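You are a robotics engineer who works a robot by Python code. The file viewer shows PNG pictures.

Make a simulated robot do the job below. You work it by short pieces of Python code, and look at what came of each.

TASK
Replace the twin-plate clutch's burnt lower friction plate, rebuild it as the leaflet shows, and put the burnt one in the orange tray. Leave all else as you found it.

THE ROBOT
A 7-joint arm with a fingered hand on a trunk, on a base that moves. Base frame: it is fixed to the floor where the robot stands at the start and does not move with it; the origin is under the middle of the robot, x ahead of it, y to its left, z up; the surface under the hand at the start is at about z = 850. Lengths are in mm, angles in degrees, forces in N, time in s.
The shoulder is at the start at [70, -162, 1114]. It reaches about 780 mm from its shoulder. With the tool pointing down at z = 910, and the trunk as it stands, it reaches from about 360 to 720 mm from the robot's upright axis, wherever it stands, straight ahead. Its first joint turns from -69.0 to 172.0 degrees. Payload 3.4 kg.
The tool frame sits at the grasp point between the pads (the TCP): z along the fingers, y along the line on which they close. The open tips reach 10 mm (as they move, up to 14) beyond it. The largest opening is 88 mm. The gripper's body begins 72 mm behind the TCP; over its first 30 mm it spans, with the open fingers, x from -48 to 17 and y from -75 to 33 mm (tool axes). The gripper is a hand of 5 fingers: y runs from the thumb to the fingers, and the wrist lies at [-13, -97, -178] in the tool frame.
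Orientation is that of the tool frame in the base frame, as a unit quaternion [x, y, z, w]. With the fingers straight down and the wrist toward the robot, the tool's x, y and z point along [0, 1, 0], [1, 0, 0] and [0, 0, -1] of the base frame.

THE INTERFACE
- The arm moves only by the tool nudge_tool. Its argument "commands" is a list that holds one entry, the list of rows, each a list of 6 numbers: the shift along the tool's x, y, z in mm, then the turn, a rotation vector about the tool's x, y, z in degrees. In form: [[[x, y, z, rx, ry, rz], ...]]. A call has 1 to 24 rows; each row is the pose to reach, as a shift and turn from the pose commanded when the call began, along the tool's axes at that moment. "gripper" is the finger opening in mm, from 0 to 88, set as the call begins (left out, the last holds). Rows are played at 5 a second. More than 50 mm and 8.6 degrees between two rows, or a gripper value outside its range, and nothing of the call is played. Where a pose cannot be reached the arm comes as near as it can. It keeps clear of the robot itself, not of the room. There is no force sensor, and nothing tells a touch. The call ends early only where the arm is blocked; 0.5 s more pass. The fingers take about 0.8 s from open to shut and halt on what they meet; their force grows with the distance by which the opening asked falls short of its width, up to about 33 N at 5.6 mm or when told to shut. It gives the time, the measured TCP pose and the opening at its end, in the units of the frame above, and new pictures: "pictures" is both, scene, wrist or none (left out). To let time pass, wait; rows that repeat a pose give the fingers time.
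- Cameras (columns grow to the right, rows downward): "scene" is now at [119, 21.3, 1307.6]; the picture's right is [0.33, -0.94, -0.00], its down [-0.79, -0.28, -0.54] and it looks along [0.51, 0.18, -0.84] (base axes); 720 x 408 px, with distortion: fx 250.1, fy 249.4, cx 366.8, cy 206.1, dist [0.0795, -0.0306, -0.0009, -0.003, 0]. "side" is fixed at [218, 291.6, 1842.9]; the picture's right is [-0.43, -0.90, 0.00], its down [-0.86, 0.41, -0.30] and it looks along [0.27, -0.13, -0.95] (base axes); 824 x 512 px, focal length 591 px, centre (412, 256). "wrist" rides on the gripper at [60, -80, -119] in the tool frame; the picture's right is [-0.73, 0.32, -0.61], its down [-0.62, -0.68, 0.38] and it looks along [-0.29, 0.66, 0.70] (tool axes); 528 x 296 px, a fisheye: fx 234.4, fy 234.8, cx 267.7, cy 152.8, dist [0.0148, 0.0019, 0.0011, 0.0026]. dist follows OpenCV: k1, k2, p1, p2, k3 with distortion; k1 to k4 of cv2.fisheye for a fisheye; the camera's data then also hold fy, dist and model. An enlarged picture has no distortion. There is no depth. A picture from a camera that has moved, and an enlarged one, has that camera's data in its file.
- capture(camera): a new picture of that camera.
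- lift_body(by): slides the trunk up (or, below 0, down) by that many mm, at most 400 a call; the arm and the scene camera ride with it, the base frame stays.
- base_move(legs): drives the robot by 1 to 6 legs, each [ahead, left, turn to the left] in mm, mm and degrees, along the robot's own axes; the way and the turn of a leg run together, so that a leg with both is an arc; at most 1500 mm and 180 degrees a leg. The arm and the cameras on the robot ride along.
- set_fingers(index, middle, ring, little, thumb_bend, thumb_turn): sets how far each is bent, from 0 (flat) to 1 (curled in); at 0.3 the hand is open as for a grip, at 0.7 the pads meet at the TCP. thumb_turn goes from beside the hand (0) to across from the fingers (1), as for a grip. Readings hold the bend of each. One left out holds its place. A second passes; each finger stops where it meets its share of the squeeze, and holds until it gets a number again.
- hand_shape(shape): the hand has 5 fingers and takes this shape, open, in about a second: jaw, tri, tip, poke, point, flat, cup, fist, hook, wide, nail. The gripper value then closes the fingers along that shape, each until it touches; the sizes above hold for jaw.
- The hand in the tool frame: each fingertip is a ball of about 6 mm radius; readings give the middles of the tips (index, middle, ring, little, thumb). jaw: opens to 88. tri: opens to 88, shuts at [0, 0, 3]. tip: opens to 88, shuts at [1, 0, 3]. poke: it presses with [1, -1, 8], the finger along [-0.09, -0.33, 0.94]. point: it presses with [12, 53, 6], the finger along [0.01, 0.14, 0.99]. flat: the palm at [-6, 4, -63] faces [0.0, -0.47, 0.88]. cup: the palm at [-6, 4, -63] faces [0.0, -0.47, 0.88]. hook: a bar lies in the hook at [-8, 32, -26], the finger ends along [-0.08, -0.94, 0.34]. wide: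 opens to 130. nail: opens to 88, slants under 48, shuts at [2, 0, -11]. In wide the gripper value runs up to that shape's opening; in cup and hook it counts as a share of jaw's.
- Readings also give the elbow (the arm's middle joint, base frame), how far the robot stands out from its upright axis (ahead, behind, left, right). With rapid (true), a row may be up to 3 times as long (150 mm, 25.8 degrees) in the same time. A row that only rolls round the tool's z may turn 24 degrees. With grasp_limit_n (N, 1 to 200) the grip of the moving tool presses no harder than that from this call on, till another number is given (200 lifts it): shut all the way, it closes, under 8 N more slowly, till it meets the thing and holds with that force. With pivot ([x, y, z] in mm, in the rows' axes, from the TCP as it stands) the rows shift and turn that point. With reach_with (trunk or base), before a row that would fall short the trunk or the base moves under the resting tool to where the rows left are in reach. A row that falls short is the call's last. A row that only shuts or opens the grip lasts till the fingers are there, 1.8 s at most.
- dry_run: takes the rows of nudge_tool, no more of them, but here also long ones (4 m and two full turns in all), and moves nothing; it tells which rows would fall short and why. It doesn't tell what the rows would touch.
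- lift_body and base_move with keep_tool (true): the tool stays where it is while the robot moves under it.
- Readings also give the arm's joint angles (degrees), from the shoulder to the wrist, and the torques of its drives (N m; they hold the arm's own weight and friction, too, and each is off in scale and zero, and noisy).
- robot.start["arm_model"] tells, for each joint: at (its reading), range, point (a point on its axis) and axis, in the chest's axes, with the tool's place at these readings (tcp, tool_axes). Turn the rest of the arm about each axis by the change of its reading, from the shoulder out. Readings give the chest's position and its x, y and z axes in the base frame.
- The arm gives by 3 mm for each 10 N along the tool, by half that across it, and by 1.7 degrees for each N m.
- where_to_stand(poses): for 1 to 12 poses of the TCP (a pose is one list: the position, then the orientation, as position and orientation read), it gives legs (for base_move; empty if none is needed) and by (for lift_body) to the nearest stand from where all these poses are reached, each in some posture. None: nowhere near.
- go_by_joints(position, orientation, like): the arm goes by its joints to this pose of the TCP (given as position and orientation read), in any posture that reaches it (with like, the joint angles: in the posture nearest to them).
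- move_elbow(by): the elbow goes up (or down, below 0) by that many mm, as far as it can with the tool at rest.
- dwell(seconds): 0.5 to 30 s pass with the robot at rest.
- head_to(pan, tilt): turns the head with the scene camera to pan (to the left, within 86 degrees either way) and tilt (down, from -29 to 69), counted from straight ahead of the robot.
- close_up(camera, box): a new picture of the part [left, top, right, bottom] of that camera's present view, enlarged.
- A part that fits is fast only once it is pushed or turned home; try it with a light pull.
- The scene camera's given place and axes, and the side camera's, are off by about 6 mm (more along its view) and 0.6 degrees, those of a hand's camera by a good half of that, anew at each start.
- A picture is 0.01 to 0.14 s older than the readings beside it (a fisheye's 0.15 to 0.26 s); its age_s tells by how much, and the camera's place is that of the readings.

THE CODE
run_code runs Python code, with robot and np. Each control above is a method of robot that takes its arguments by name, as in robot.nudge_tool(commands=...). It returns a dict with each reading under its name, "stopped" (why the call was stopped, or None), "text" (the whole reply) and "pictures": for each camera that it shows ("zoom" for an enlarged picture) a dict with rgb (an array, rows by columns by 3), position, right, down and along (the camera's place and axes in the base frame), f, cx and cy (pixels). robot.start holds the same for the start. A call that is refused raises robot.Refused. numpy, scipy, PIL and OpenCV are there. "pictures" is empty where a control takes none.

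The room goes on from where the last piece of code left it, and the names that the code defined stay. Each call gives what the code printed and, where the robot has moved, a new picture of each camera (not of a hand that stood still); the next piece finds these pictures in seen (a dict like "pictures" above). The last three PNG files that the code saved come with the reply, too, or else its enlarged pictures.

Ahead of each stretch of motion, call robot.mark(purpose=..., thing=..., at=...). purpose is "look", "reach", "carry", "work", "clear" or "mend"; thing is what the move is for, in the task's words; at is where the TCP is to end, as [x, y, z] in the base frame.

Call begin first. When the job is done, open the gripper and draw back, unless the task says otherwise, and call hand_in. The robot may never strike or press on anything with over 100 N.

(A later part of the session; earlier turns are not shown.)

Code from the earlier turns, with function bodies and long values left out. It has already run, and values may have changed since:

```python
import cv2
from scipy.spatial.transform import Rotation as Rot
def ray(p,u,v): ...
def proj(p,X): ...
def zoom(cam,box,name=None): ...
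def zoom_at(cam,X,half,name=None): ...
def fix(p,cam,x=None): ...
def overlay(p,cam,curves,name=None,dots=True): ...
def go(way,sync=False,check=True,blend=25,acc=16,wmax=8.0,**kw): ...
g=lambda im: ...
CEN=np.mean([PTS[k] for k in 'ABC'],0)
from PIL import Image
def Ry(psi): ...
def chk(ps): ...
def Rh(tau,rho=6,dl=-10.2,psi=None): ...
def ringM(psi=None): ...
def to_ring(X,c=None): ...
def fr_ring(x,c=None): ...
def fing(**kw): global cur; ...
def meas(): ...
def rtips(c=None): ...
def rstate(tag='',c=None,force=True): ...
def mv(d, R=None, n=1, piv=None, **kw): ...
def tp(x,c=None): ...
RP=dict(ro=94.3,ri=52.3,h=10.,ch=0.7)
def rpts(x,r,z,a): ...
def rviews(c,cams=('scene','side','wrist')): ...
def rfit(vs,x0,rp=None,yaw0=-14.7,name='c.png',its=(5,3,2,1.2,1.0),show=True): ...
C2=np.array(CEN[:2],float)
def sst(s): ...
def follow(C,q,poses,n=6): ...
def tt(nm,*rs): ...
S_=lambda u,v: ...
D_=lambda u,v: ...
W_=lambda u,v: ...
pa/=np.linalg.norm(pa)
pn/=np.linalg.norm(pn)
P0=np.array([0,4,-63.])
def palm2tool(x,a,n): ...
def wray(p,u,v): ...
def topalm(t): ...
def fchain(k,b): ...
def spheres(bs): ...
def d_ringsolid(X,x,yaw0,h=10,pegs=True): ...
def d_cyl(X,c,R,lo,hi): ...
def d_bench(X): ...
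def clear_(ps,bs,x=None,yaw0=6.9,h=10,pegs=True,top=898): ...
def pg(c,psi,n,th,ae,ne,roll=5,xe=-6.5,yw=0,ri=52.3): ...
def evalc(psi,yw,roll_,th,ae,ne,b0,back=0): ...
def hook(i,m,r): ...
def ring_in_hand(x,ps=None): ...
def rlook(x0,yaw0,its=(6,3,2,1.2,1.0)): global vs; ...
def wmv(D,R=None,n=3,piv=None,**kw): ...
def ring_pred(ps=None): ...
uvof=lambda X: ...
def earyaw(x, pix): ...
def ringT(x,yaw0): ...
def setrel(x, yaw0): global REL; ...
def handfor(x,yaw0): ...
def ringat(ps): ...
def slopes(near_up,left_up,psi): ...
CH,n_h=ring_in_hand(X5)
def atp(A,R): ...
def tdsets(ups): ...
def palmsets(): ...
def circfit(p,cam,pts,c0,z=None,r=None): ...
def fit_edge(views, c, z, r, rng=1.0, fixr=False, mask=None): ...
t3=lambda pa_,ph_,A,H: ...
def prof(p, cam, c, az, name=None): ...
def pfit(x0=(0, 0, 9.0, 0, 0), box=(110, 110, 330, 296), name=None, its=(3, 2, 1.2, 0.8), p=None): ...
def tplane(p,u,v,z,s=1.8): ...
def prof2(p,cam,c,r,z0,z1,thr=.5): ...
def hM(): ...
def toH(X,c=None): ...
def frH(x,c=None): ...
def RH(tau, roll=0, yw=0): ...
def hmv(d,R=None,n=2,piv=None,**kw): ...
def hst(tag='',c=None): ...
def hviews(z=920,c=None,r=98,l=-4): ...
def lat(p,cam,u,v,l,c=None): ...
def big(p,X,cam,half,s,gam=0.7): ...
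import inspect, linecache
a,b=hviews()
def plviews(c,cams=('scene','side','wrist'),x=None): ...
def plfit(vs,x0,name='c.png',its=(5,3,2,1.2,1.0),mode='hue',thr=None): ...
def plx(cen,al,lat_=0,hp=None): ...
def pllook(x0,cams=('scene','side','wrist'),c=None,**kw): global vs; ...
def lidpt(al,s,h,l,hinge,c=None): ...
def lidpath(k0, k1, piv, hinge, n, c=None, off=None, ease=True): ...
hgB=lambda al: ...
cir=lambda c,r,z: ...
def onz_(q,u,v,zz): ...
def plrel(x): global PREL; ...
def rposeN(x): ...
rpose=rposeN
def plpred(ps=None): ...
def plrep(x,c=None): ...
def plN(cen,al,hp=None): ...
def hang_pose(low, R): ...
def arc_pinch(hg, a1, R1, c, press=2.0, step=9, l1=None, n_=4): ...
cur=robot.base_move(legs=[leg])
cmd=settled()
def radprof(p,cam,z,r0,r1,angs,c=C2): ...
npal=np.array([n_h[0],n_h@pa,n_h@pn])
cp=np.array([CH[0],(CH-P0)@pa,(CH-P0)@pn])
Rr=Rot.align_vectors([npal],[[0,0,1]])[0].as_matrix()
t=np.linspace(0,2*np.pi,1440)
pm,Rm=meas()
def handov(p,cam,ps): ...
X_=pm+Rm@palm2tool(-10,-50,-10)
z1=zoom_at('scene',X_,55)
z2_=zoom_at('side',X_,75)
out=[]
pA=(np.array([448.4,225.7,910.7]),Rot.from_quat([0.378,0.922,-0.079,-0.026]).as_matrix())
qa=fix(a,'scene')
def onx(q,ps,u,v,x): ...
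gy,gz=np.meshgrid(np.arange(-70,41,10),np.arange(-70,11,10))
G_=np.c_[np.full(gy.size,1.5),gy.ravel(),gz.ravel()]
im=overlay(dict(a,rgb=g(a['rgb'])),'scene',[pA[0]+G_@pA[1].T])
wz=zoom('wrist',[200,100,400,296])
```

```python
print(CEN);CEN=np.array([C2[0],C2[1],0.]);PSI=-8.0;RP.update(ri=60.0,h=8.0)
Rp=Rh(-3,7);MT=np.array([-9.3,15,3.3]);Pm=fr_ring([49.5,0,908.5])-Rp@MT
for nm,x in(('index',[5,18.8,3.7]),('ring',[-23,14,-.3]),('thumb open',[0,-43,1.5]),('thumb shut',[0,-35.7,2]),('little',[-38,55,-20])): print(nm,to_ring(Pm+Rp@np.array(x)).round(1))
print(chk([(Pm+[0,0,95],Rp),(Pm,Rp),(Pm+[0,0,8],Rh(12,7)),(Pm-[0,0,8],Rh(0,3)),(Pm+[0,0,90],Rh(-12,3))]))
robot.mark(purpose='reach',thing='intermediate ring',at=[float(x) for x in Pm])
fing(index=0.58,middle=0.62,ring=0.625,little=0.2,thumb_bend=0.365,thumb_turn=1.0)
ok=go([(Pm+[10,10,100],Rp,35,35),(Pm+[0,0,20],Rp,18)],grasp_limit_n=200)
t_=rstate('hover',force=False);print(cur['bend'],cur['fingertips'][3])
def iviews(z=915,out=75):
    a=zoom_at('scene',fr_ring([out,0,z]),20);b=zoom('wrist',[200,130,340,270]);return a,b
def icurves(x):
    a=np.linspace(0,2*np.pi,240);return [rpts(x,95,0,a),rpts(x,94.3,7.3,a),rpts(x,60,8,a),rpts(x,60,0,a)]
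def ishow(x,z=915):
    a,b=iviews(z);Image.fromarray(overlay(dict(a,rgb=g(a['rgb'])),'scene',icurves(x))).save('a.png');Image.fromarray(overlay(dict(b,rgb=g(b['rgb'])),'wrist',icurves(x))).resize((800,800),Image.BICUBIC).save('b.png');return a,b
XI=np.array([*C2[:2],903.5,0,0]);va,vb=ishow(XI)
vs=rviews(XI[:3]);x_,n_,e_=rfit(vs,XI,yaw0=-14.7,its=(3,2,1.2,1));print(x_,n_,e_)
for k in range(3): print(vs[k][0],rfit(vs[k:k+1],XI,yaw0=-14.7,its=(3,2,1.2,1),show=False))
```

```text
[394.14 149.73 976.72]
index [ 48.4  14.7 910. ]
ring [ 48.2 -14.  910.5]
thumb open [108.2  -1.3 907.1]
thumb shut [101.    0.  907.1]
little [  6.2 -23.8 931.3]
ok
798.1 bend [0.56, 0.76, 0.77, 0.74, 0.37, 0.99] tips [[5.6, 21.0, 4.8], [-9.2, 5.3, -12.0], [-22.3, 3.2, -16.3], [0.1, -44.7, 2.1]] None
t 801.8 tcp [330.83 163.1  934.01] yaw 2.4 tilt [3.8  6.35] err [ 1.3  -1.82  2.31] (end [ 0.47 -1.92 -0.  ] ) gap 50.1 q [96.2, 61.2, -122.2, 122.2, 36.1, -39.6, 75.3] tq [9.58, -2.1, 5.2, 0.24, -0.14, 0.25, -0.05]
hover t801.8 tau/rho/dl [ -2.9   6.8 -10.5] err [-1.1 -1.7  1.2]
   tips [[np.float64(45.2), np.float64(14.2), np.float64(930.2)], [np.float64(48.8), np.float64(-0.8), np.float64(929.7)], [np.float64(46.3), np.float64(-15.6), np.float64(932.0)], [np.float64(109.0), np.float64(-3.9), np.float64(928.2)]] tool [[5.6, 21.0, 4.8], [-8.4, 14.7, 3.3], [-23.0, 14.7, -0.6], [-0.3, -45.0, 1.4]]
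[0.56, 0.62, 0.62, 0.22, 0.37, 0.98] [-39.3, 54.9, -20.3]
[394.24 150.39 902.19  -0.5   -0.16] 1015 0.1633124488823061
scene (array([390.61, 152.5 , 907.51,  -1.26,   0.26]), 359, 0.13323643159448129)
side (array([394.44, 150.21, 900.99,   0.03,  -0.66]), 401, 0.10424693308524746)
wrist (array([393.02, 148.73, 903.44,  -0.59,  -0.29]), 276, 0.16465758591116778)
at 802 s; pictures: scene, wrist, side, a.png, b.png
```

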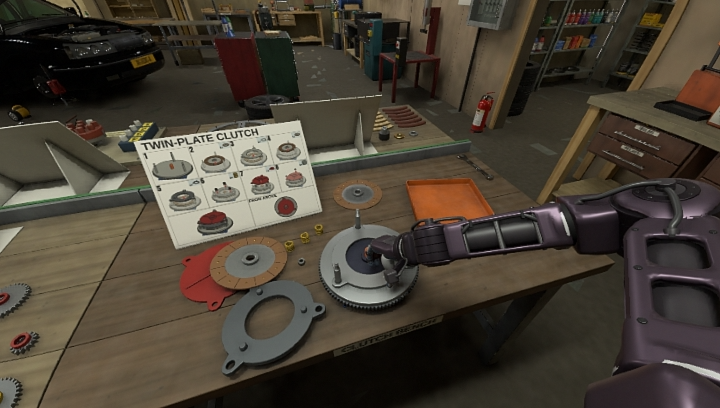

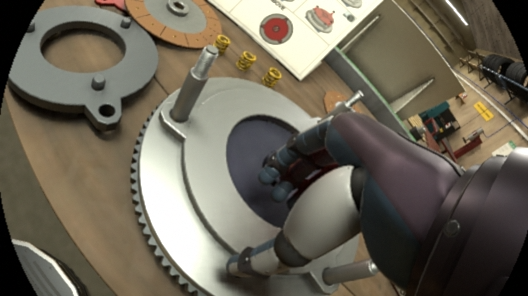

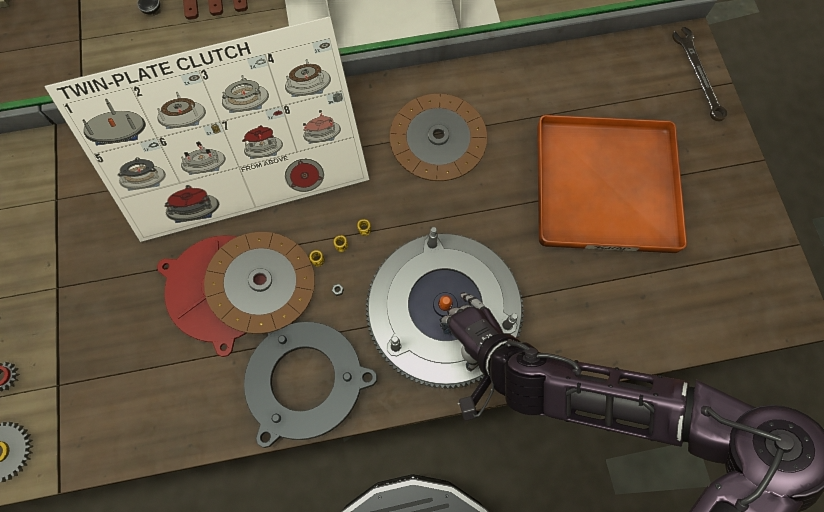

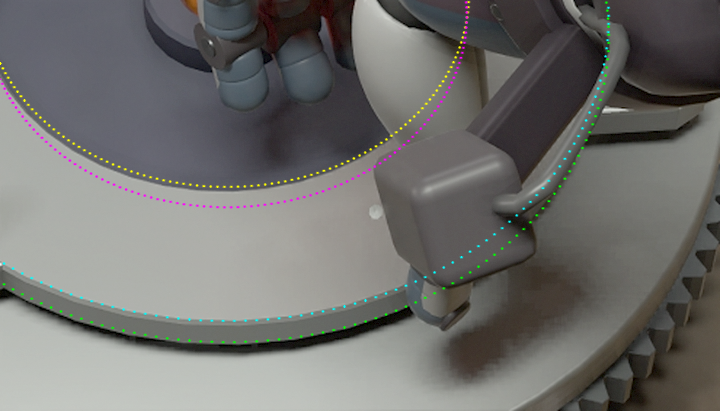

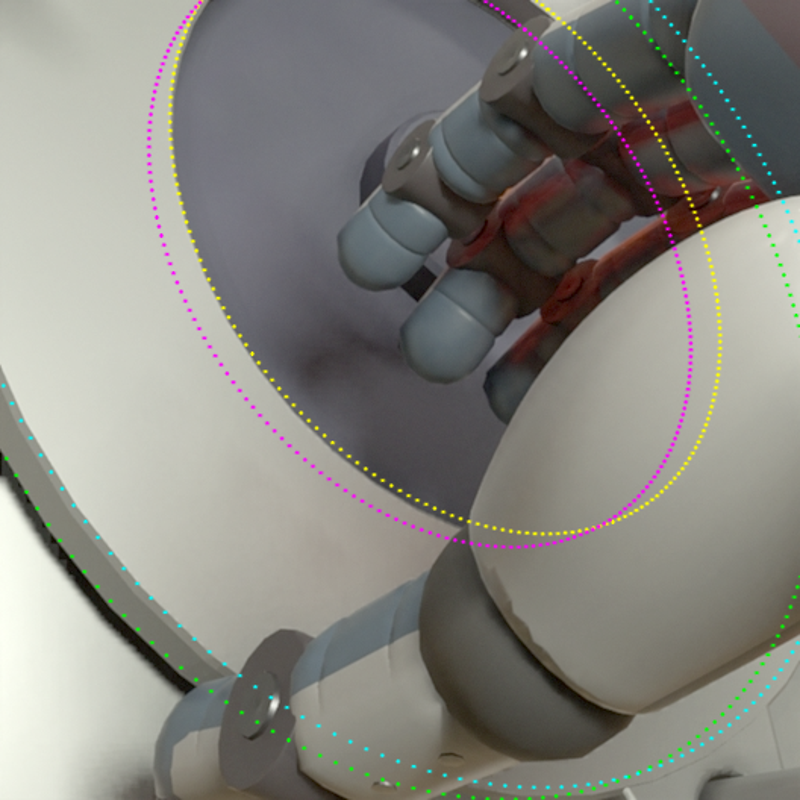

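```python
def itips(tag=''):
    pm,Rm=meas();t_=rtips();e=Rot.from_matrix(Ry(PSI).T@Rm).as_euler('XYZ',degrees=True)
    print(tag,'t',cur['time'],'tau/rho/dl',e.round(1),'err',((pm-cmd[0])@ringM()).round(1),'bend',cur['bend'],'tq',cur['joint torques']);print('   tips',[t_[k].round(1).tolist() for k in(0,1,2,4)],'tool',[cur['fingertips'][k] for k in(0,1,2,4)]);return t_
t_=rtips();mv([50.3-t_[1,0],0.5-t_[1,1],912-t_[1,2]],Rh(-3.5,6),n=4,piv=MT)
t_=itips('near');mv([(50.3-t_[1,0])*.7,(0.5-t_[1,1])*.7,908.2-t_[1,2]],n=2)
t_=itips('down')
assert t_[1,2]<909.8 and t_[1,0]<53
fing(index=0.68,middle=0.72,ring=0.725,little=0.0,thumb_bend=0.85,thumb_turn=1.0)
cur=robot.dwell(seconds=0.5);t_=itips('pinch');va,vb=ishow(XI,910)
```

```text
near t 802.9 tau/rho/dl [ -3.4   6.1 -10. ] err [-1.6  0.9  1.2] bend [0.56, 0.62, 0.62, 0.22, 0.37, 0.98] tq [9.58, -0.86, 5.24, 0.85, -0.22, 0.08, 0.0]
   tips [[46.1, 17.9, 912.3], [49.9, 3.0, 912.0], [47.5, -11.7, 914.5], [110.1, 0.4, 910.1]] tool [[5.6, 21.0, 4.8], [-8.4, 14.7, 3.3], [-23.0, 14.7, -0.6], [-0.3, -45.0, 1.4]]
down t 803.6 tau/rho/dl [ -3.4   6.1 -10.1] err [1.3 0.1 2.2] bend [0.56, 0.62, 0.62, 0.22, 0.37, 0.98] tq [8.69, -0.1, 5.47, 0.6, -0.3, 0.11, 0.01]
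   tips [[49.3, 15.5, 909.6], [53.0, 0.5, 909.3], [50.6, -14.2, 911.8], [113.2, -2.2, 907.3]] tool [[5.6, 21.0, 4.8], [-8.4, 14.7, 3.3], [-23.0, 14.7, -0.6], [-0.3, -45.0, 1.4]]
Traceback (most recent call last):
  File "code334", line 7, in <module>
    assert t_[1,2]<909.8 and t_[1,0]<53
           ^^^^^^^^^^^^^^^^^^^^^^^^^^^^
AssertionError
at 804 s; pictures: scene, wrist, side
```

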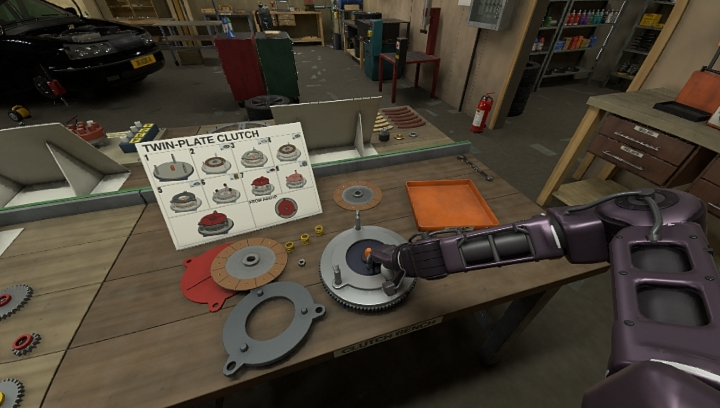

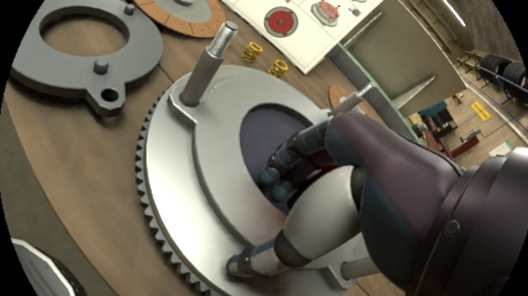

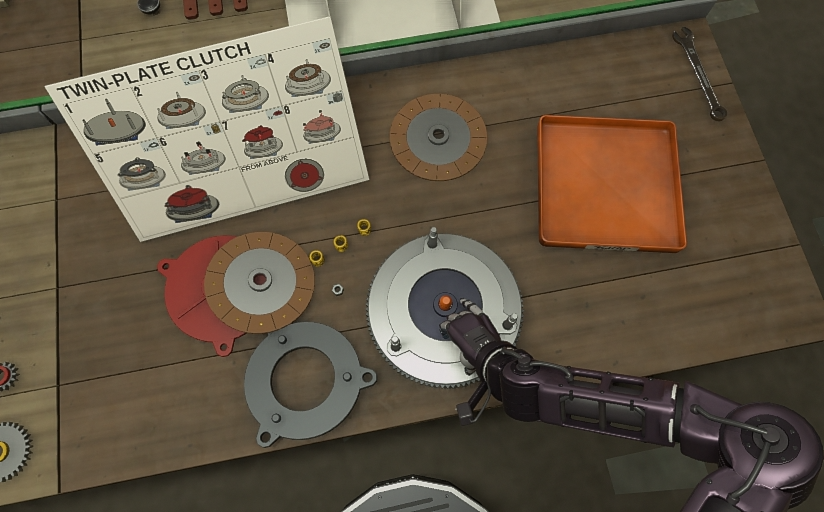

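```python
mv([-2.5,0,-1.6],Rh(-3.5,9.5),n=2,piv=MT)
t_=itips('down')
assert t_[1,2]<909.3
fing(index=0.68,middle=0.72,ring=0.725,little=0.0,thumb_bend=0.85,thumb_turn=1.0)
cur=robot.dwell(seconds=0.5);t_=itips('pinch');va,vb=ishow(XI,910)
```

```text
down t 804.3 tau/rho/dl [ -3.3   9.5 -10.2] err [-0.   0.1  1.1] bend [0.56, 0.62, 0.62, 0.22, 0.37, 0.98] tq [8.78, -0.29, 5.64, 0.34, -0.12, 0.28, 0.06]
   tips [[45.6, 15.4, 907.8], [49.2, 0.5, 906.6], [46.7, -14.3, 908.2], [109.4, -2.4, 904.5]] tool [[5.6, 21.0, 4.8], [-8.4, 14.7, 3.3], [-23.0, 14.7, -0.6], [-0.3, -45.0, 1.4]]
805.5 bend [0.63, 0.69, 0.7, 0.0, 0.43, 1.0] tips [[5.2, 12.1, 5.5], [-7.4, 8.0, 2.7], [-25.3, 6.6, -0.7], [-1.5, -31.8, 4.2]] None
pinch t 806.0 tau/rho/dl [ -3.2   9.5 -10. ] err [0.2 0.1 3.1] bend [0.63, 0.69, 0.7, 0.0, 0.43, 1.0] tq [8.3, 0.42, 4.58, -0.13, -0.27, -0.24, -0.24]
   tips [[54.6, 12.1, 909.1], [56.3, 0.2, 908.7], [54.6, -18.0, 909.2], [96.4, -0.6, 904.8]] tool [[3.9, 11.8, 4.4], [-7.4, 8.0, 2.7], [-25.3, 6.6, -0.7], [-1.5, -31.8, 4.2]]
at 806 s; pictures: scene, wrist, side, a.png, b.png
```

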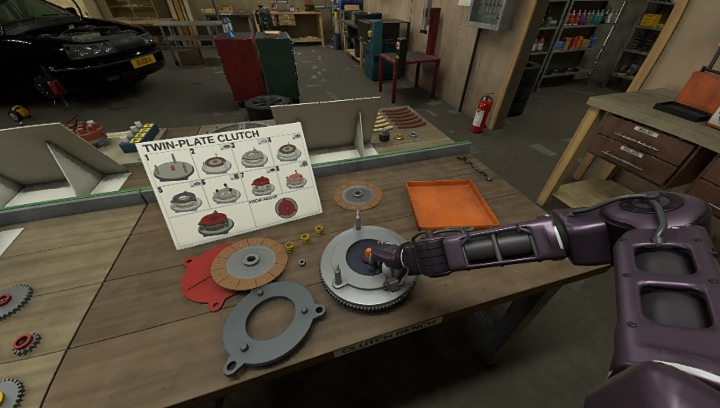

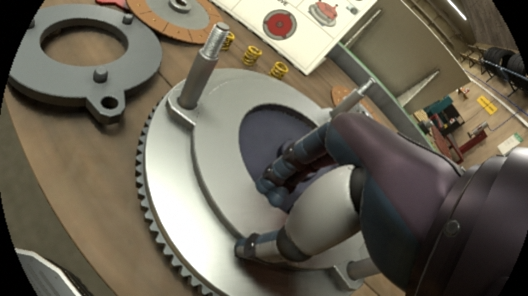

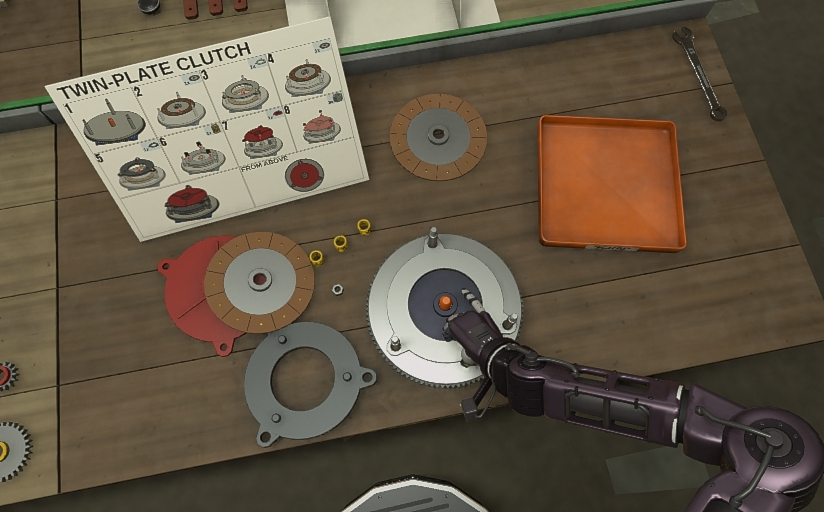

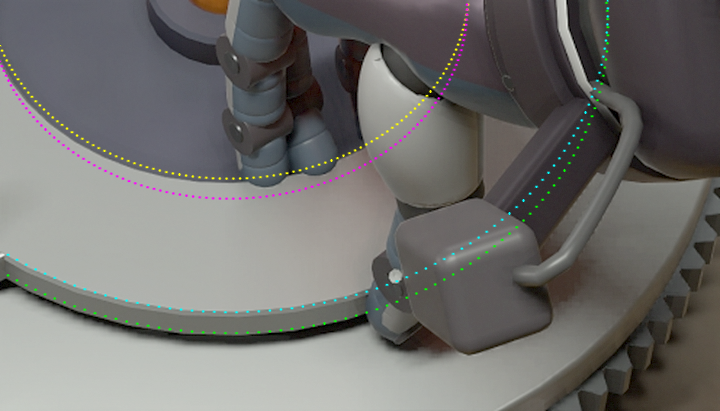

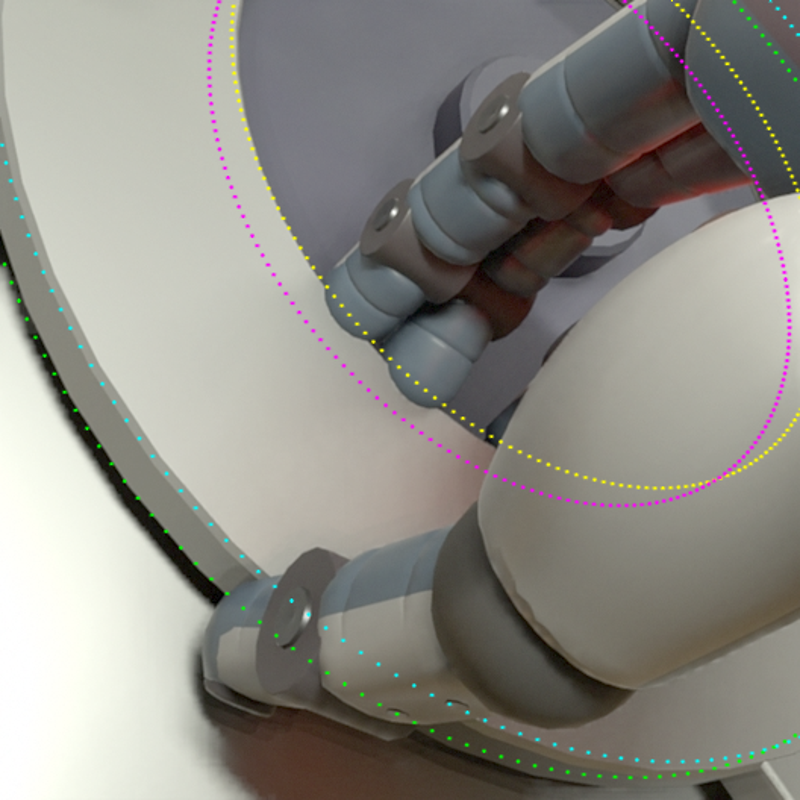

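```python
robot.mark(purpose='work',thing='intermediate ring: raise its near side',at=[float(x) for x in cmd[0]+[0,0,19]])
mv([0,0,5.5],Rh(-3.5+5.0,9.5),n=7,piv=tp([-91,0,903.5]))
t_=itips('raised')
def iring(x0,its=(5,3,2,1.2,1),cams=('scene','side','wrist'),show=True,yaw0=-14.7):
    global vs
    vs=rviews(np.array(x0)[:3],cams);x,n_,e_=rfit(vs,x0,yaw0=yaw0,its=its,show=show)
    c,R=rpose(x);n=R[:,2]@ringM();pm,Rm=meas();tq=(pm+np.array(cur['fingertips'])@Rm.T-c)@R
    print(' ring c',to_ring(c).round(1),'near up %.1f left up %.1f'%(np.degrees(np.arctan2(-n[0],n[2])),np.degrees(np.arctan2(-n[1],n[2]))),n_,round(e_,2),'tips r,h',[[round(float(np.hypot(*t[:2])),1),round(float(t[2]),1)] for t in tq[[0,1,2,4]]]);return x
def ix(near,left=0,dz=0):
    tl=np.hypot(near,left);return np.array([*C2[:2],903.5+91.3*np.sin(np.radians(tl))+dz,*slopes(near,left,PSI)])
XI=iring(ix(5));va,vb=ishow(XI,920)
```

```text
raised t 807.7 tau/rho/dl [  1.3   9.2 -10.2] err [ 0.4  2.1 -1.4] bend [0.63, 0.69, 0.7, 0.0, 0.43, 1.0] tq [12.3, -0.33, 7.93, -0.4, -0.6, 0.24, -0.13]
   tips [[55.1, 14.0, 922.3], [55.7, 2.2, 922.6], [54.0, -16.4, 923.5], [95.6, 1.4, 921.3]] tool [[3.9, 10.6, 4.9], [-7.4, 8.0, 2.7], [-25.6, 6.4, -1.2], [-1.4, -31.5, 4.8]]
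 ring c [  0.2   0.6 910.3] near up 4.8 left up 0.8 1085 0.18 tips r,h [[57.4, 7.1], [56.4, 7.6], [57.3, 8.9], [96.1, 2.9]]
at 808 s; pictures: scene, wrist, side, a.png, b.png
```

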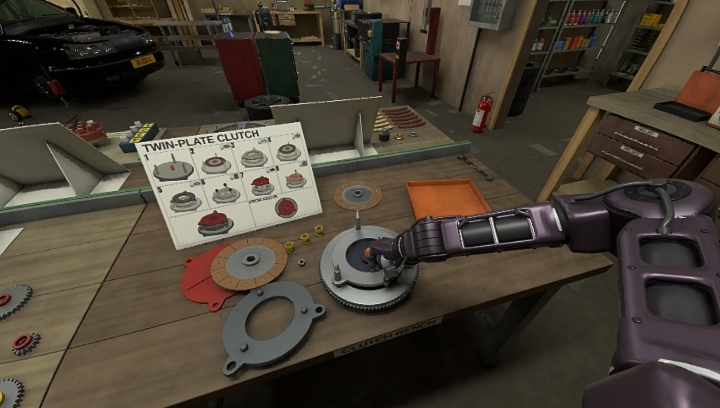

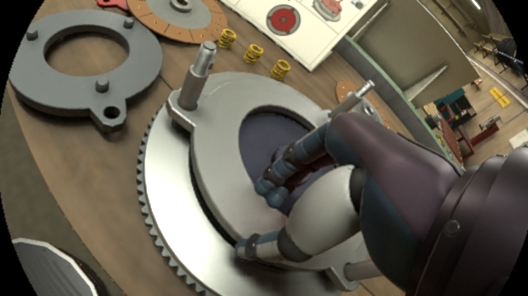

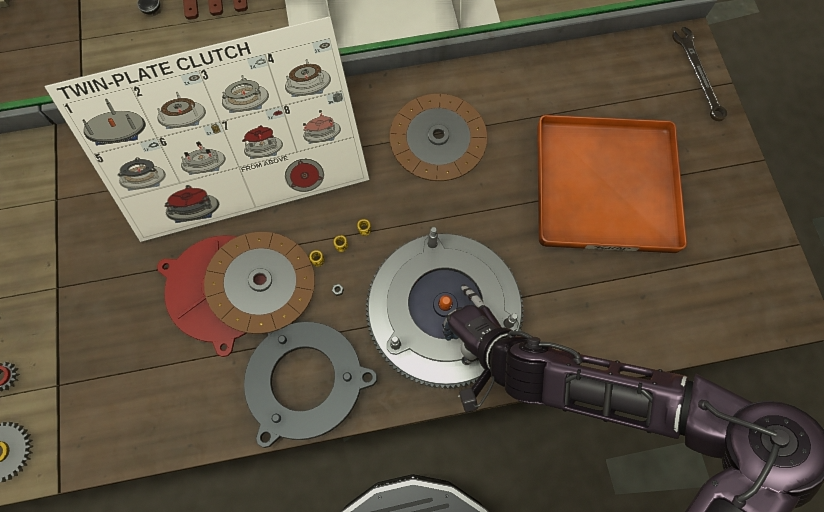

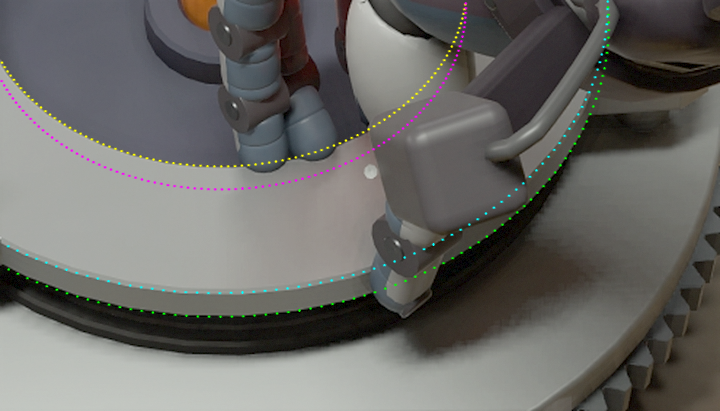

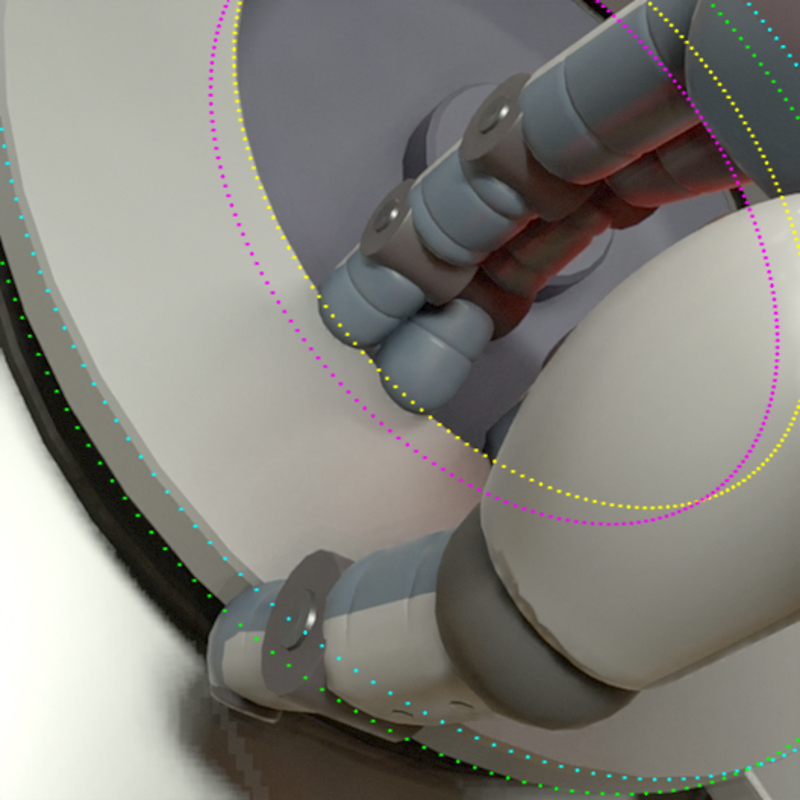

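```python
mv([-6,-1,1.0],n=3)
t_=itips('pushed')
fing(index=0.575,middle=0.625,ring=0.63,thumb_turn=1.0)
t_=itips('released');XI=iring(XI);va,vb=ishow(XI,920)
```

```text
pushed t 808.6 tau/rho/dl [ 1.4  9.5 -9.8] err [ 5.4  2.8 -2. ] bend [0.65, 0.7, 0.71, 0.0, 0.35, 1.0] tq [15.37, -1.07, 11.12, -3.51, -1.78, 0.57, -0.05]
   tips [[54.8, 12.9, 924.4], [57.2, 2.5, 923.6], [55.8, -15.6, 923.3], [97.6, 0.4, 922.6]] tool [[3.6, 9.8, 3.1], [-6.2, 5.6, 2.2], [-24.1, 4.0, -0.5], [-1.7, -34.5, 3.9]]
809.8 bend [0.58, 0.62, 0.63, 0.0, 0.37, 1.0] tips [[5.1, 19.5, 3.1], [-9.4, 14.4, 2.8], [-22.9, 14.2, 0.1], [-3.0, -33.9, 3.6]] None
released t 809.8 tau/rho/dl [  1.4   9.3 -10.1] err [-0.5  2.1  1.4] bend [0.58, 0.62, 0.63, 0.0, 0.37, 1.0] tq [9.6, -1.52, 5.08, 0.33, -0.09, 0.26, -0.03]
   tips [[39.6, 15.4, 928.1], [42.1, 0.4, 926.0], [39.9, -13.2, 926.4], [90.8, -1.7, 926.0]] tool [[5.1, 19.5, 3.1], [-9.4, 14.4, 2.8], [-22.9, 14.2, 0.1], [-3.0, -33.9, 3.6]]
 ring c [  1.7   1.1 911.9] near up 2.7 left up -1.0 815 0.28 tips r,h [[41.1, 14.6], [41.0, 12.2], [41.5, 12.5], [89.7, 9.8]]
at 810 s; pictures: scene, wrist, side, a.png, b.png
```

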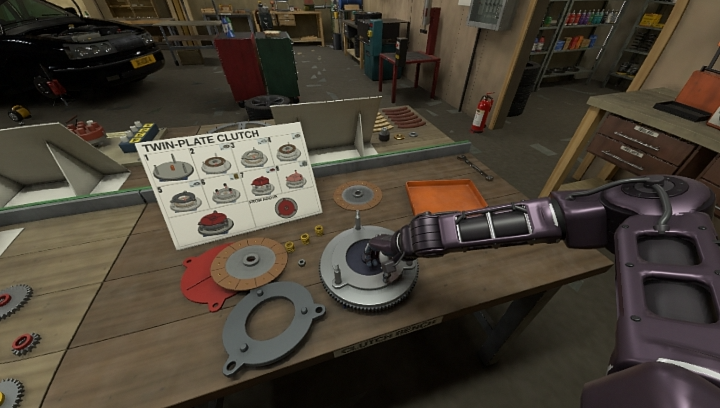

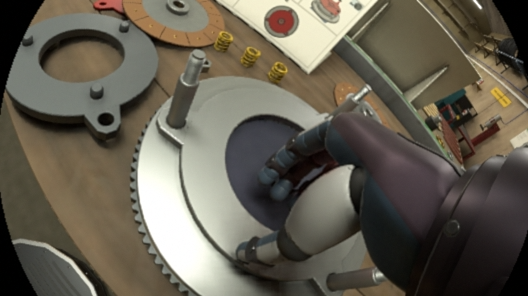

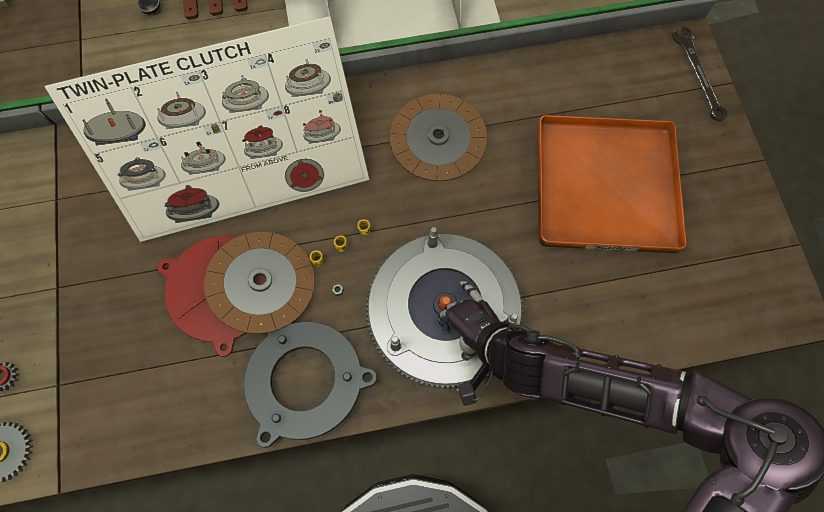

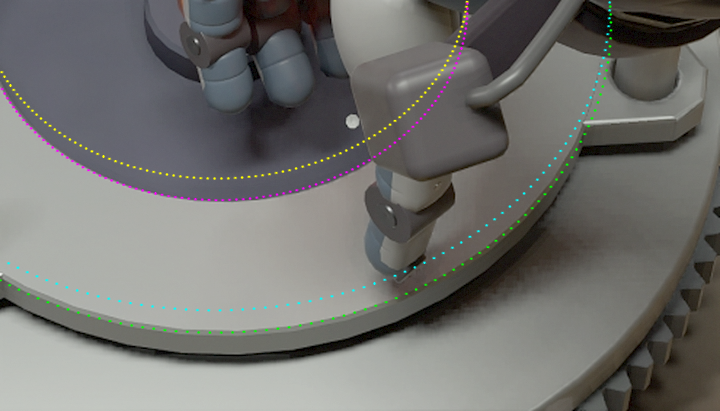

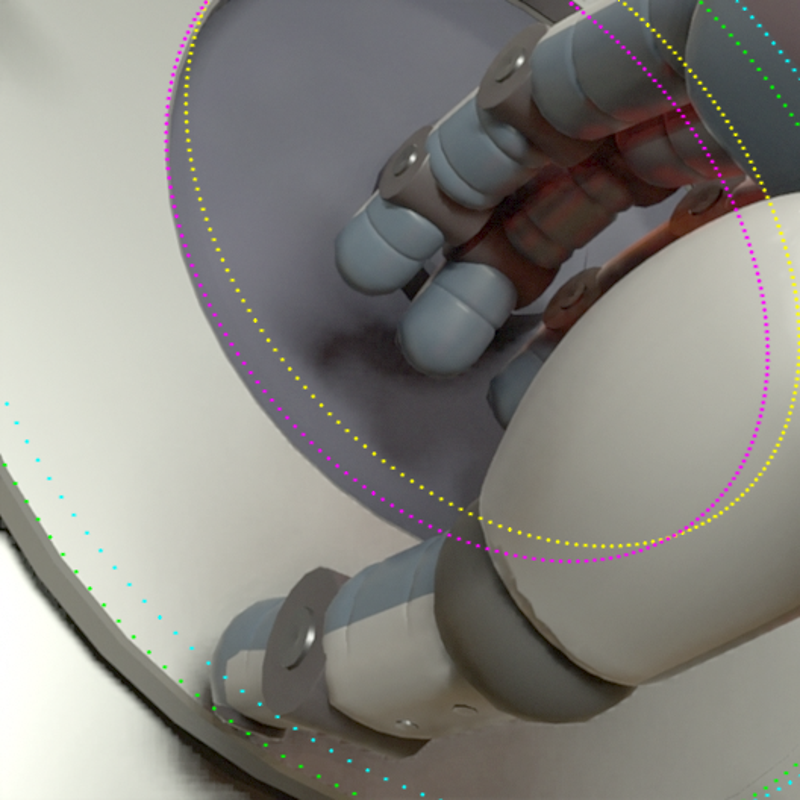

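```python
robot.mark(purpose='mend',thing='intermediate ring: pinch its near side again',at=[float(x) for x in cmd[0]+ringM()@[19,0,-17]])
fing(index=0.48,middle=0.515,ring=0.525,thumb_bend=0.39,thumb_turn=1.0)
MT=np.array(cur['fingertips'][1]);t_=itips('open')
ok=go([(fr_ring([49,0,919])-Rh(-4.5,9.5)@MT,Rh(-4.5,9.5),8,5),(fr_ring([49,0,911.5])-Rh(-4.5,9.5)@MT,Rh(-4.5,9.5),4)],acc=5)
t_=itips('near');mv([(49.3-t_[1,0])*.5,(0.3-t_[1,1])*.5,906.6-t_[1,2]],n=2)
t_=itips('down')
assert t_[1,2]<909 and t_[1,0]<53
fing(index=0.59,middle=0.625,ring=0.64,little=0.0,thumb_bend=0.95,thumb_turn=1.0)
t_=itips('pinch');XI=ix(0);va,vb=ishow(XI,910)
```

```text
810.7 bend [0.49, 0.51, 0.52, 0.0, 0.38, 0.99] tips [[4.7, 29.7, 3.2], [-9.2, 27.4, 3.1], [-22.9, 26.6, 0.5], [-0.1, -40.8, 2.6]] None
open t 810.7 tau/rho/dl [  1.4   9.3 -10.1] err [-0.2  2.2  1.4] bend [0.49, 0.51, 0.52, 0.0, 0.38, 0.99] tq [9.51, -1.13, 5.6, 0.06, -0.17, 0.27, -0.03]
   tips [[29.8, 16.9, 927.9], [29.7, 2.9, 925.8], [28.0, -10.9, 926.1], [98.4, -0.1, 927.4]] tool [[4.7, 29.7, 3.2], [-9.2, 27.4, 3.1], [-22.9, 26.6, 0.5], [-0.1, -40.8, 2.6]]
t 812.4 tcp [318.38 164.57 915.8 ] yaw 2.2 tilt [5.9 8.8] err [0.78 0.41 2.8 ] (end [-0.2   0.54  1.7 ] ) gap 55.7 q [86.6, 64.8, -117.1, 123.0, 27.0, -37.1, 78.7] tq [8.5, 0.31, 4.99, 0.48, -0.09, 0.29, -0.07]
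near t 812.4 tau/rho/dl [ -4.6   9.5 -10.2] err [-0.2  0.5  2.3] bend [0.49, 0.51, 0.52, 0.0, 0.38, 0.99] tq [8.5, 0.31, 4.99, 0.48, -0.09, 0.29, -0.07]
   tips [[49.2, 14.4, 916.0], [48.8, 0.5, 913.8], [47.2, -13.3, 914.3], [117.3, -2.7, 908.2]] tool [[4.7, 29.7, 3.2], [-9.2, 27.4, 3.1], [-22.9, 26.6, 0.5], [-0.1, -40.8, 2.6]]
down t 813.2 tau/rho/dl [ -4.6   9.5 -10.2] err [ 1.4 -0.1  3.3] bend [0.49, 0.51, 0.52, 0.0, 0.38, 0.99] tq [7.84, -0.1, 4.06, 0.06, 0.02, 0.09, -0.09]
   tips [[51.0, 13.7, 909.8], [50.7, -0.2, 907.6], [49.1, -14.0, 908.0], [117.8, -3.8, 902.5]] tool [[4.7, 29.7, 3.2], [-9.2, 27.4, 3.1], [-22.9, 26.6, 0.5], [-0.7, -39.5, 2.2]]
814.4 bend [0.56, 0.59, 0.6, 0.0, 0.61, 1.0] tips [[5.2, 21.4, 4.0], [-10.7, 17.2, 4.7], [-23.6, 16.0, 1.4], [-1.9, -24.6, 4.4]] None
pinch t 814.4 tau/rho/dl [ -4.9   9.5 -10.2] err [-2.5  0.6  4.7] bend [0.56, 0.59, 0.6, 0.0, 0.61, 1.0] tq [3.97, 0.35, 1.66, 1.28, 0.59, -0.08, -0.06]
   tips [[55.3, 13.6, 909.7], [56.4, -2.4, 906.2], [55.3, -15.7, 907.4], [98.9, -1.3, 903.1]] tool [[5.2, 21.4, 4.0], [-10.7, 17.2, 4.7], [-23.6, 16.0, 1.4], [-1.9, -24.6, 4.4]]
at 814 s; pictures: scene, wrist, side, a.png, b.png
```

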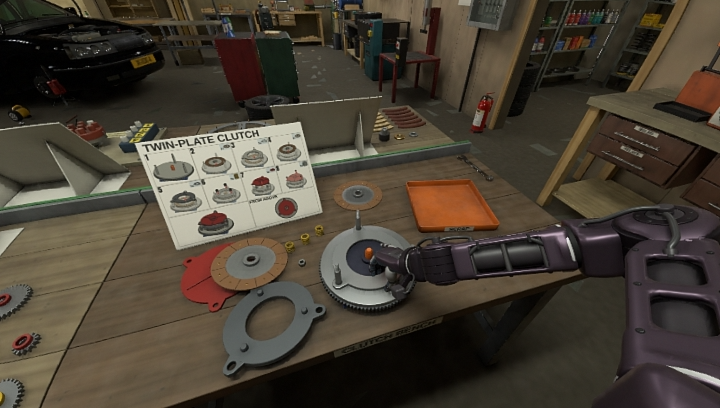

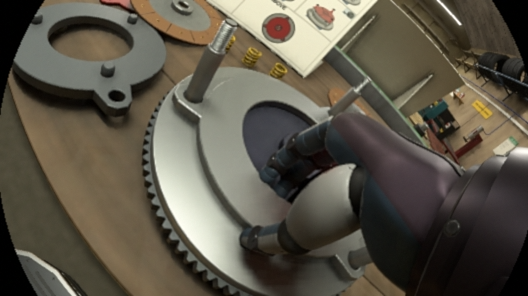

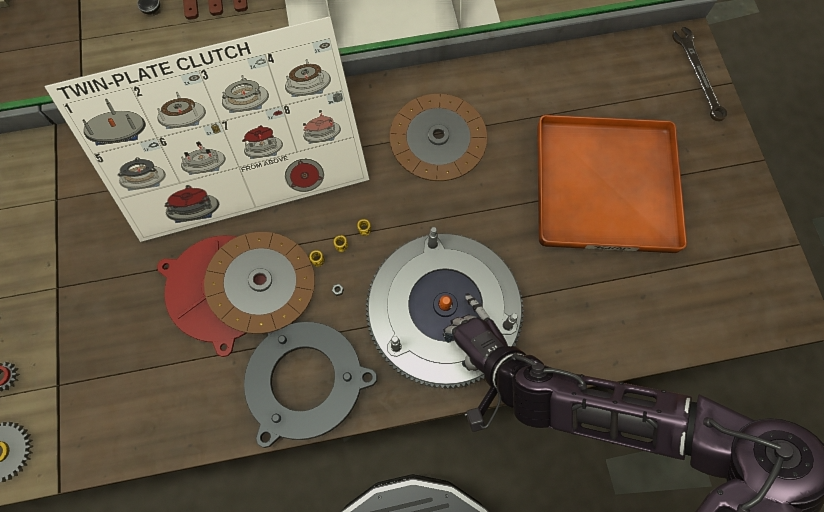

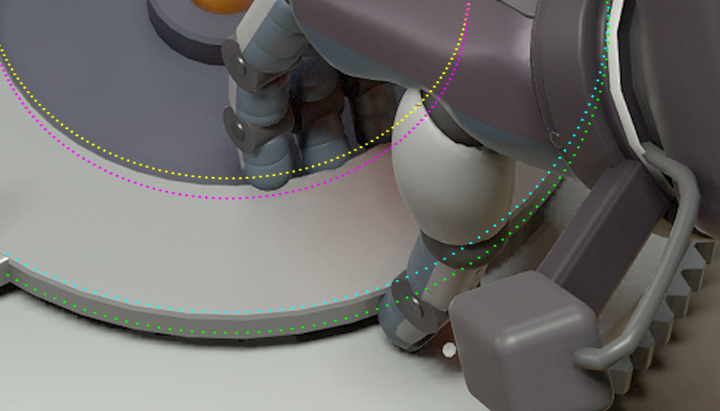

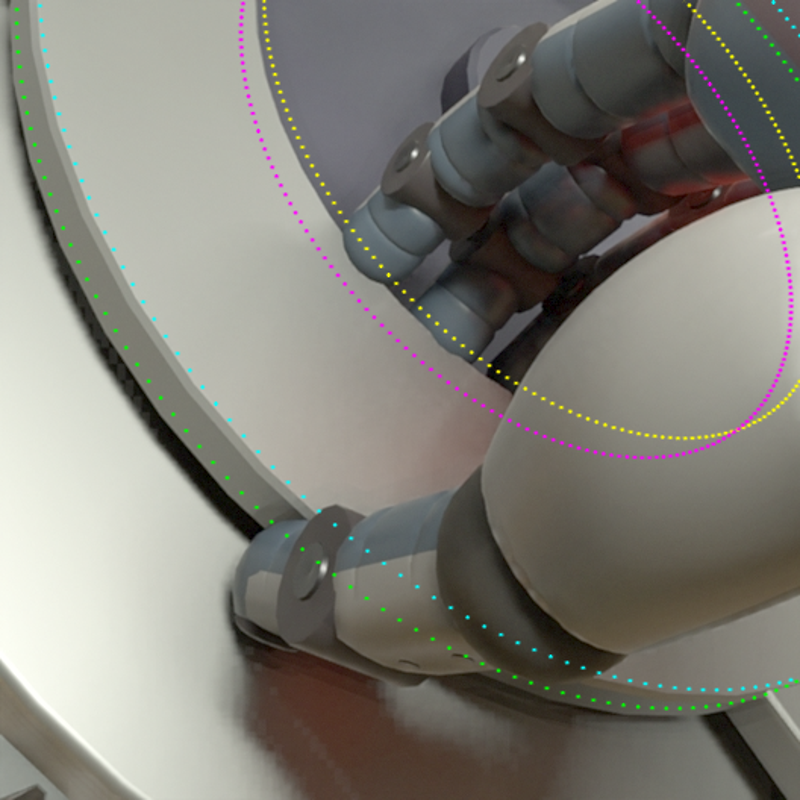

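```python
robot.mark(purpose='work',thing='intermediate ring: raise its near side and get the fingers under its inner edge',at=[float(x) for x in cmd[0]+[0,0,14]])
mv([-1.5,0,7.0],Rh(-4.5+5.0,9.0),n=7,piv=tp([-91,0,903.5]))
t_=itips('raised');XI=iring(ix(5),show=False)
mv([-7.5,-1,0.8],n=3)
t_=itips('pushed');XI=iring(XI);va,vb=ishow(XI,920)
```

```text
raised t 816.2 tau/rho/dl [  0.4   9.  -10.3] err [-0.1  0.7  1.1] bend [0.63, 0.65, 0.69, 0.0, 0.67, 1.0] tq [9.48, -0.97, 5.14, 0.32, -0.07, 0.23, -0.07]
   tips [[62.8, 12.4, 927.0], [63.3, -2.1, 923.6], [62.4, -16.8, 926.0], [84.7, 2.7, 925.5]] tool [[5.3, 14.1, 2.7], [-9.2, 10.9, 3.8], [-23.3, 9.3, -0.9], [-0.5, -9.2, 2.8]]
 ring c [  2.8   0.9 912. ] near up 2.1 left up -0.8 774 0.29 tips r,h [[61.5, 12.9], [61.0, 9.2], [62.6, 11.5], [82.3, 10.4]]
pushed t 817.3 tau/rho/dl [  0.4   9.1 -10.3] err [0.4 1.3 1.2] bend [0.63, 0.65, 0.69, 0.0, 0.67, 1.0] tq [8.77, -1.85, 5.12, 0.23, -0.23, 0.26, -0.01]
   tips [[55.7, 12.0, 927.9], [56.3, -2.5, 924.5], [55.3, -17.2, 926.9], [77.6, 2.3, 926.4]] tool [[5.3, 14.1, 2.7], [-9.2, 10.9, 3.8], [-23.3, 9.3, -0.9], [-0.5, -9.2, 2.8]]
 ring c [  0.7   0.2 906.2] near up -2.4 left up -2.7 909 0.34 tips r,h [[55.1, 24.5], [54.9, 20.4], [56.7, 22.1], [76.0, 23.5]]
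at 817 s; pictures: scene, wrist, side, a.png, b.png
```

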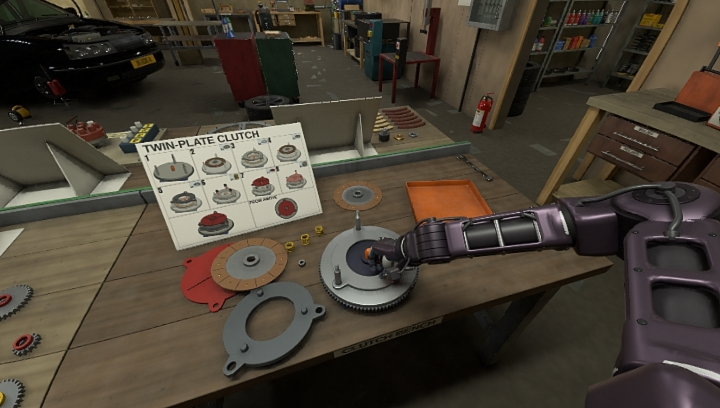

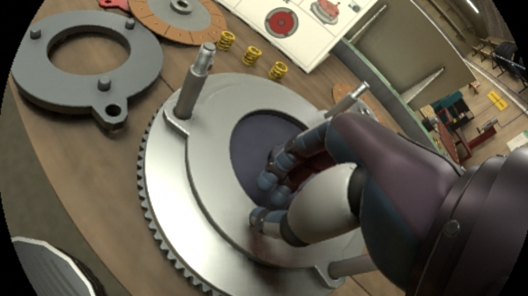

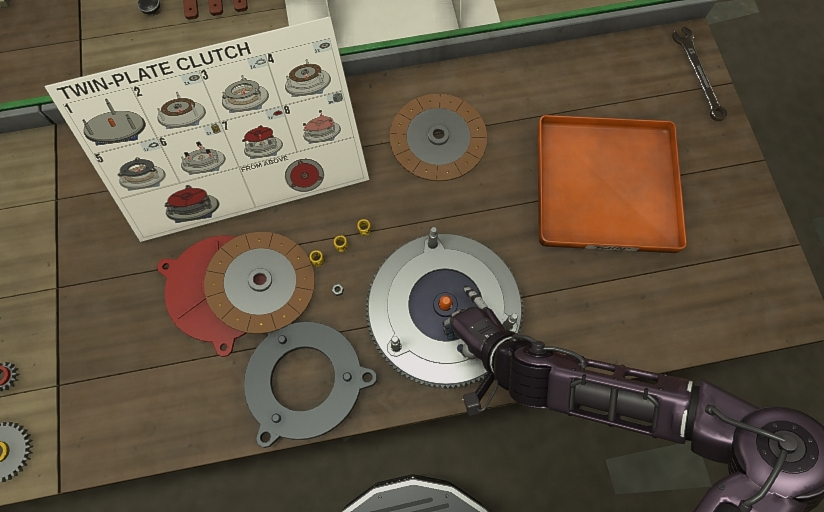

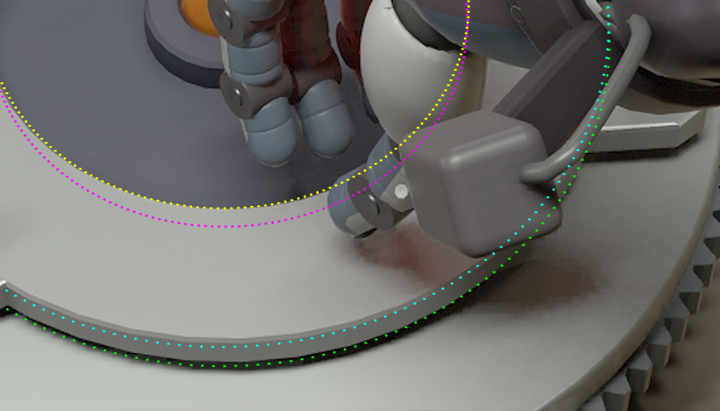

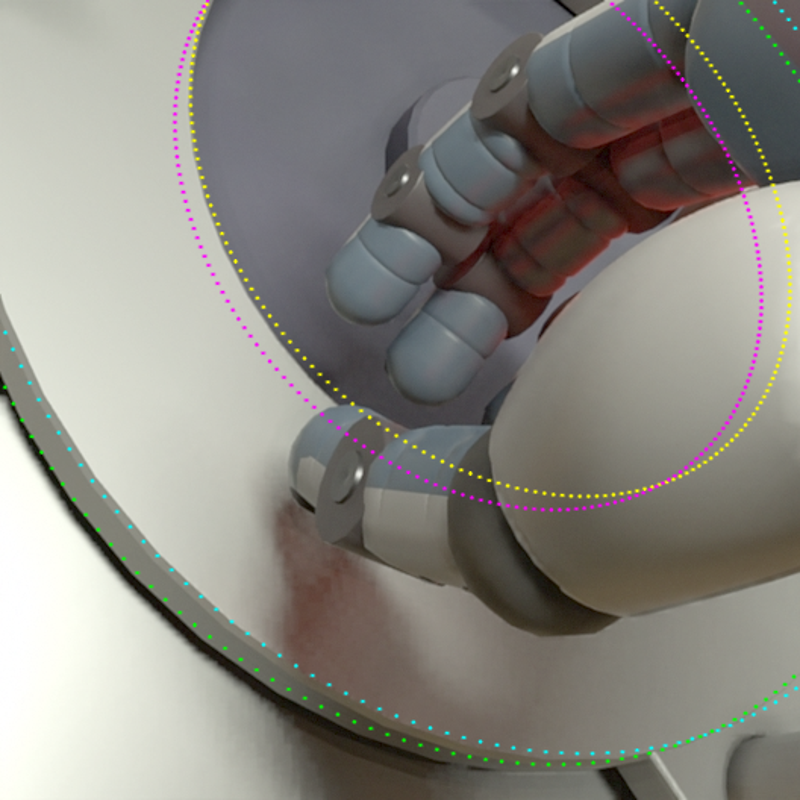

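```python
robot.mark(purpose='mend',thing='intermediate ring: pinch its near side again',at=[float(x) for x in cmd[0]+ringM()@[2,0,-17]])
fing(index=0.545,middle=0.585,ring=0.59,thumb_bend=0.375,thumb_turn=1.0)
MT=np.array(cur['fingertips'][1]);t_=itips('open');R_=Rh(-2.3,9.5)
mv([49.3-t_[1,0],-t_[1,1],913-t_[1,2]],R_,n=4,piv=MT)
t_=itips('near');mv([(49.3-t_[1,0])*.5,(0.3-t_[1,1])*.5,907.6-t_[1,2]],n=2)
t_=itips('down')
assert t_[1,2]<909.6 and t_[1,0]<53
fing(index=0.645,middle=0.685,ring=0.695,little=0.0,thumb_bend=0.95,thumb_turn=1.0)
cur=robot.dwell(seconds=0.5);t_=itips('pinch');XI=ix(0);va,vb=ishow(XI,910)
```

```text
818.1 bend [0.54, 0.58, 0.6, 0.0, 0.37, 0.99] tips [[4.6, 23.4, 4.4], [-8.8, 19.0, 4.6], [-23.9, 18.1, -0.2], [-0.6, -42.9, 2.0]] None
open t 818.1 tau/rho/dl [  0.4   9.1 -10.3] err [0.5 1.  1.1] bend [0.54, 0.58, 0.6, 0.0, 0.37, 0.99] tq [9.23, -0.92, 5.39, 0.37, -0.15, 0.27, 0.02]
   tips [[46.5, 13.0, 926.3], [48.5, -0.8, 923.9], [46.6, -16.4, 926.2], [110.8, -4.2, 926.4]] tool [[4.6, 23.4, 4.4], [-8.8, 19.0, 4.6], [-23.9, 18.1, -0.2], [-0.6, -42.9, 2.0]]
near t 819.3 tau/rho/dl [ -2.2   9.3 -10.3] err [-0.1  0.5  2.1] bend [0.54, 0.58, 0.6, 0.0, 0.37, 0.99] tq [8.62, -0.15, 5.2, 0.97, -0.24, 0.32, -0.08]
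   tips [[46.9, 13.2, 916.5], [48.8, -0.6, 914.0], [47.1, -16.2, 916.3], [111.2, -4.0, 913.6]] tool [[4.6, 23.4, 4.4], [-8.8, 19.0, 4.6], [-23.9, 18.1, -0.2], [-0.6, -42.9, 2.0]]
down t 820.2 tau/rho/dl [ -2.3   9.4 -10.3] err [-0.7  0.6  1.4] bend [0.54, 0.58, 0.6, 0.0, 0.37, 0.99] tq [8.4, -1.13, 5.46, 0.59, -0.22, 0.18, 0.06]
   tips [[46.6, 13.8, 909.4], [48.4, 0.0, 906.8], [46.7, -15.6, 909.2], [110.8, -3.4, 906.4]] tool [[4.6, 23.4, 4.4], [-8.8, 19.0, 4.6], [-23.9, 18.1, -0.2], [-0.6, -42.9, 2.0]]
821.4 bend [0.59, 0.62, 0.62, 0.0, 0.57, 1.0] tips [[5.0, 17.1, 3.8], [-10.4, 13.2, 4.9], [-24.0, 11.7, 2.5], [-0.4, -26.1, 4.4]] None
pinch t 821.9 tau/rho/dl [ -2.4   9.5 -10.3] err [1.5 1.4 2.9] bend [0.59, 0.62, 0.62, 0.0, 0.56, 1.0] tq [9.65, -0.14, 6.33, -1.02, -0.69, -0.07, -0.06]
   tips [[55.0, 13.7, 911.2], [56.0, -1.7, 907.5], [54.1, -15.8, 907.7], [96.9, -0.6, 907.0]] tool [[5.0, 17.1, 3.8], [-10.4, 13.2, 4.9], [-24.4, 12.6, 2.4], [-1.8, -26.8, 3.9]]
at 822 s; pictures: scene, wrist, side, a.png, b.png
```

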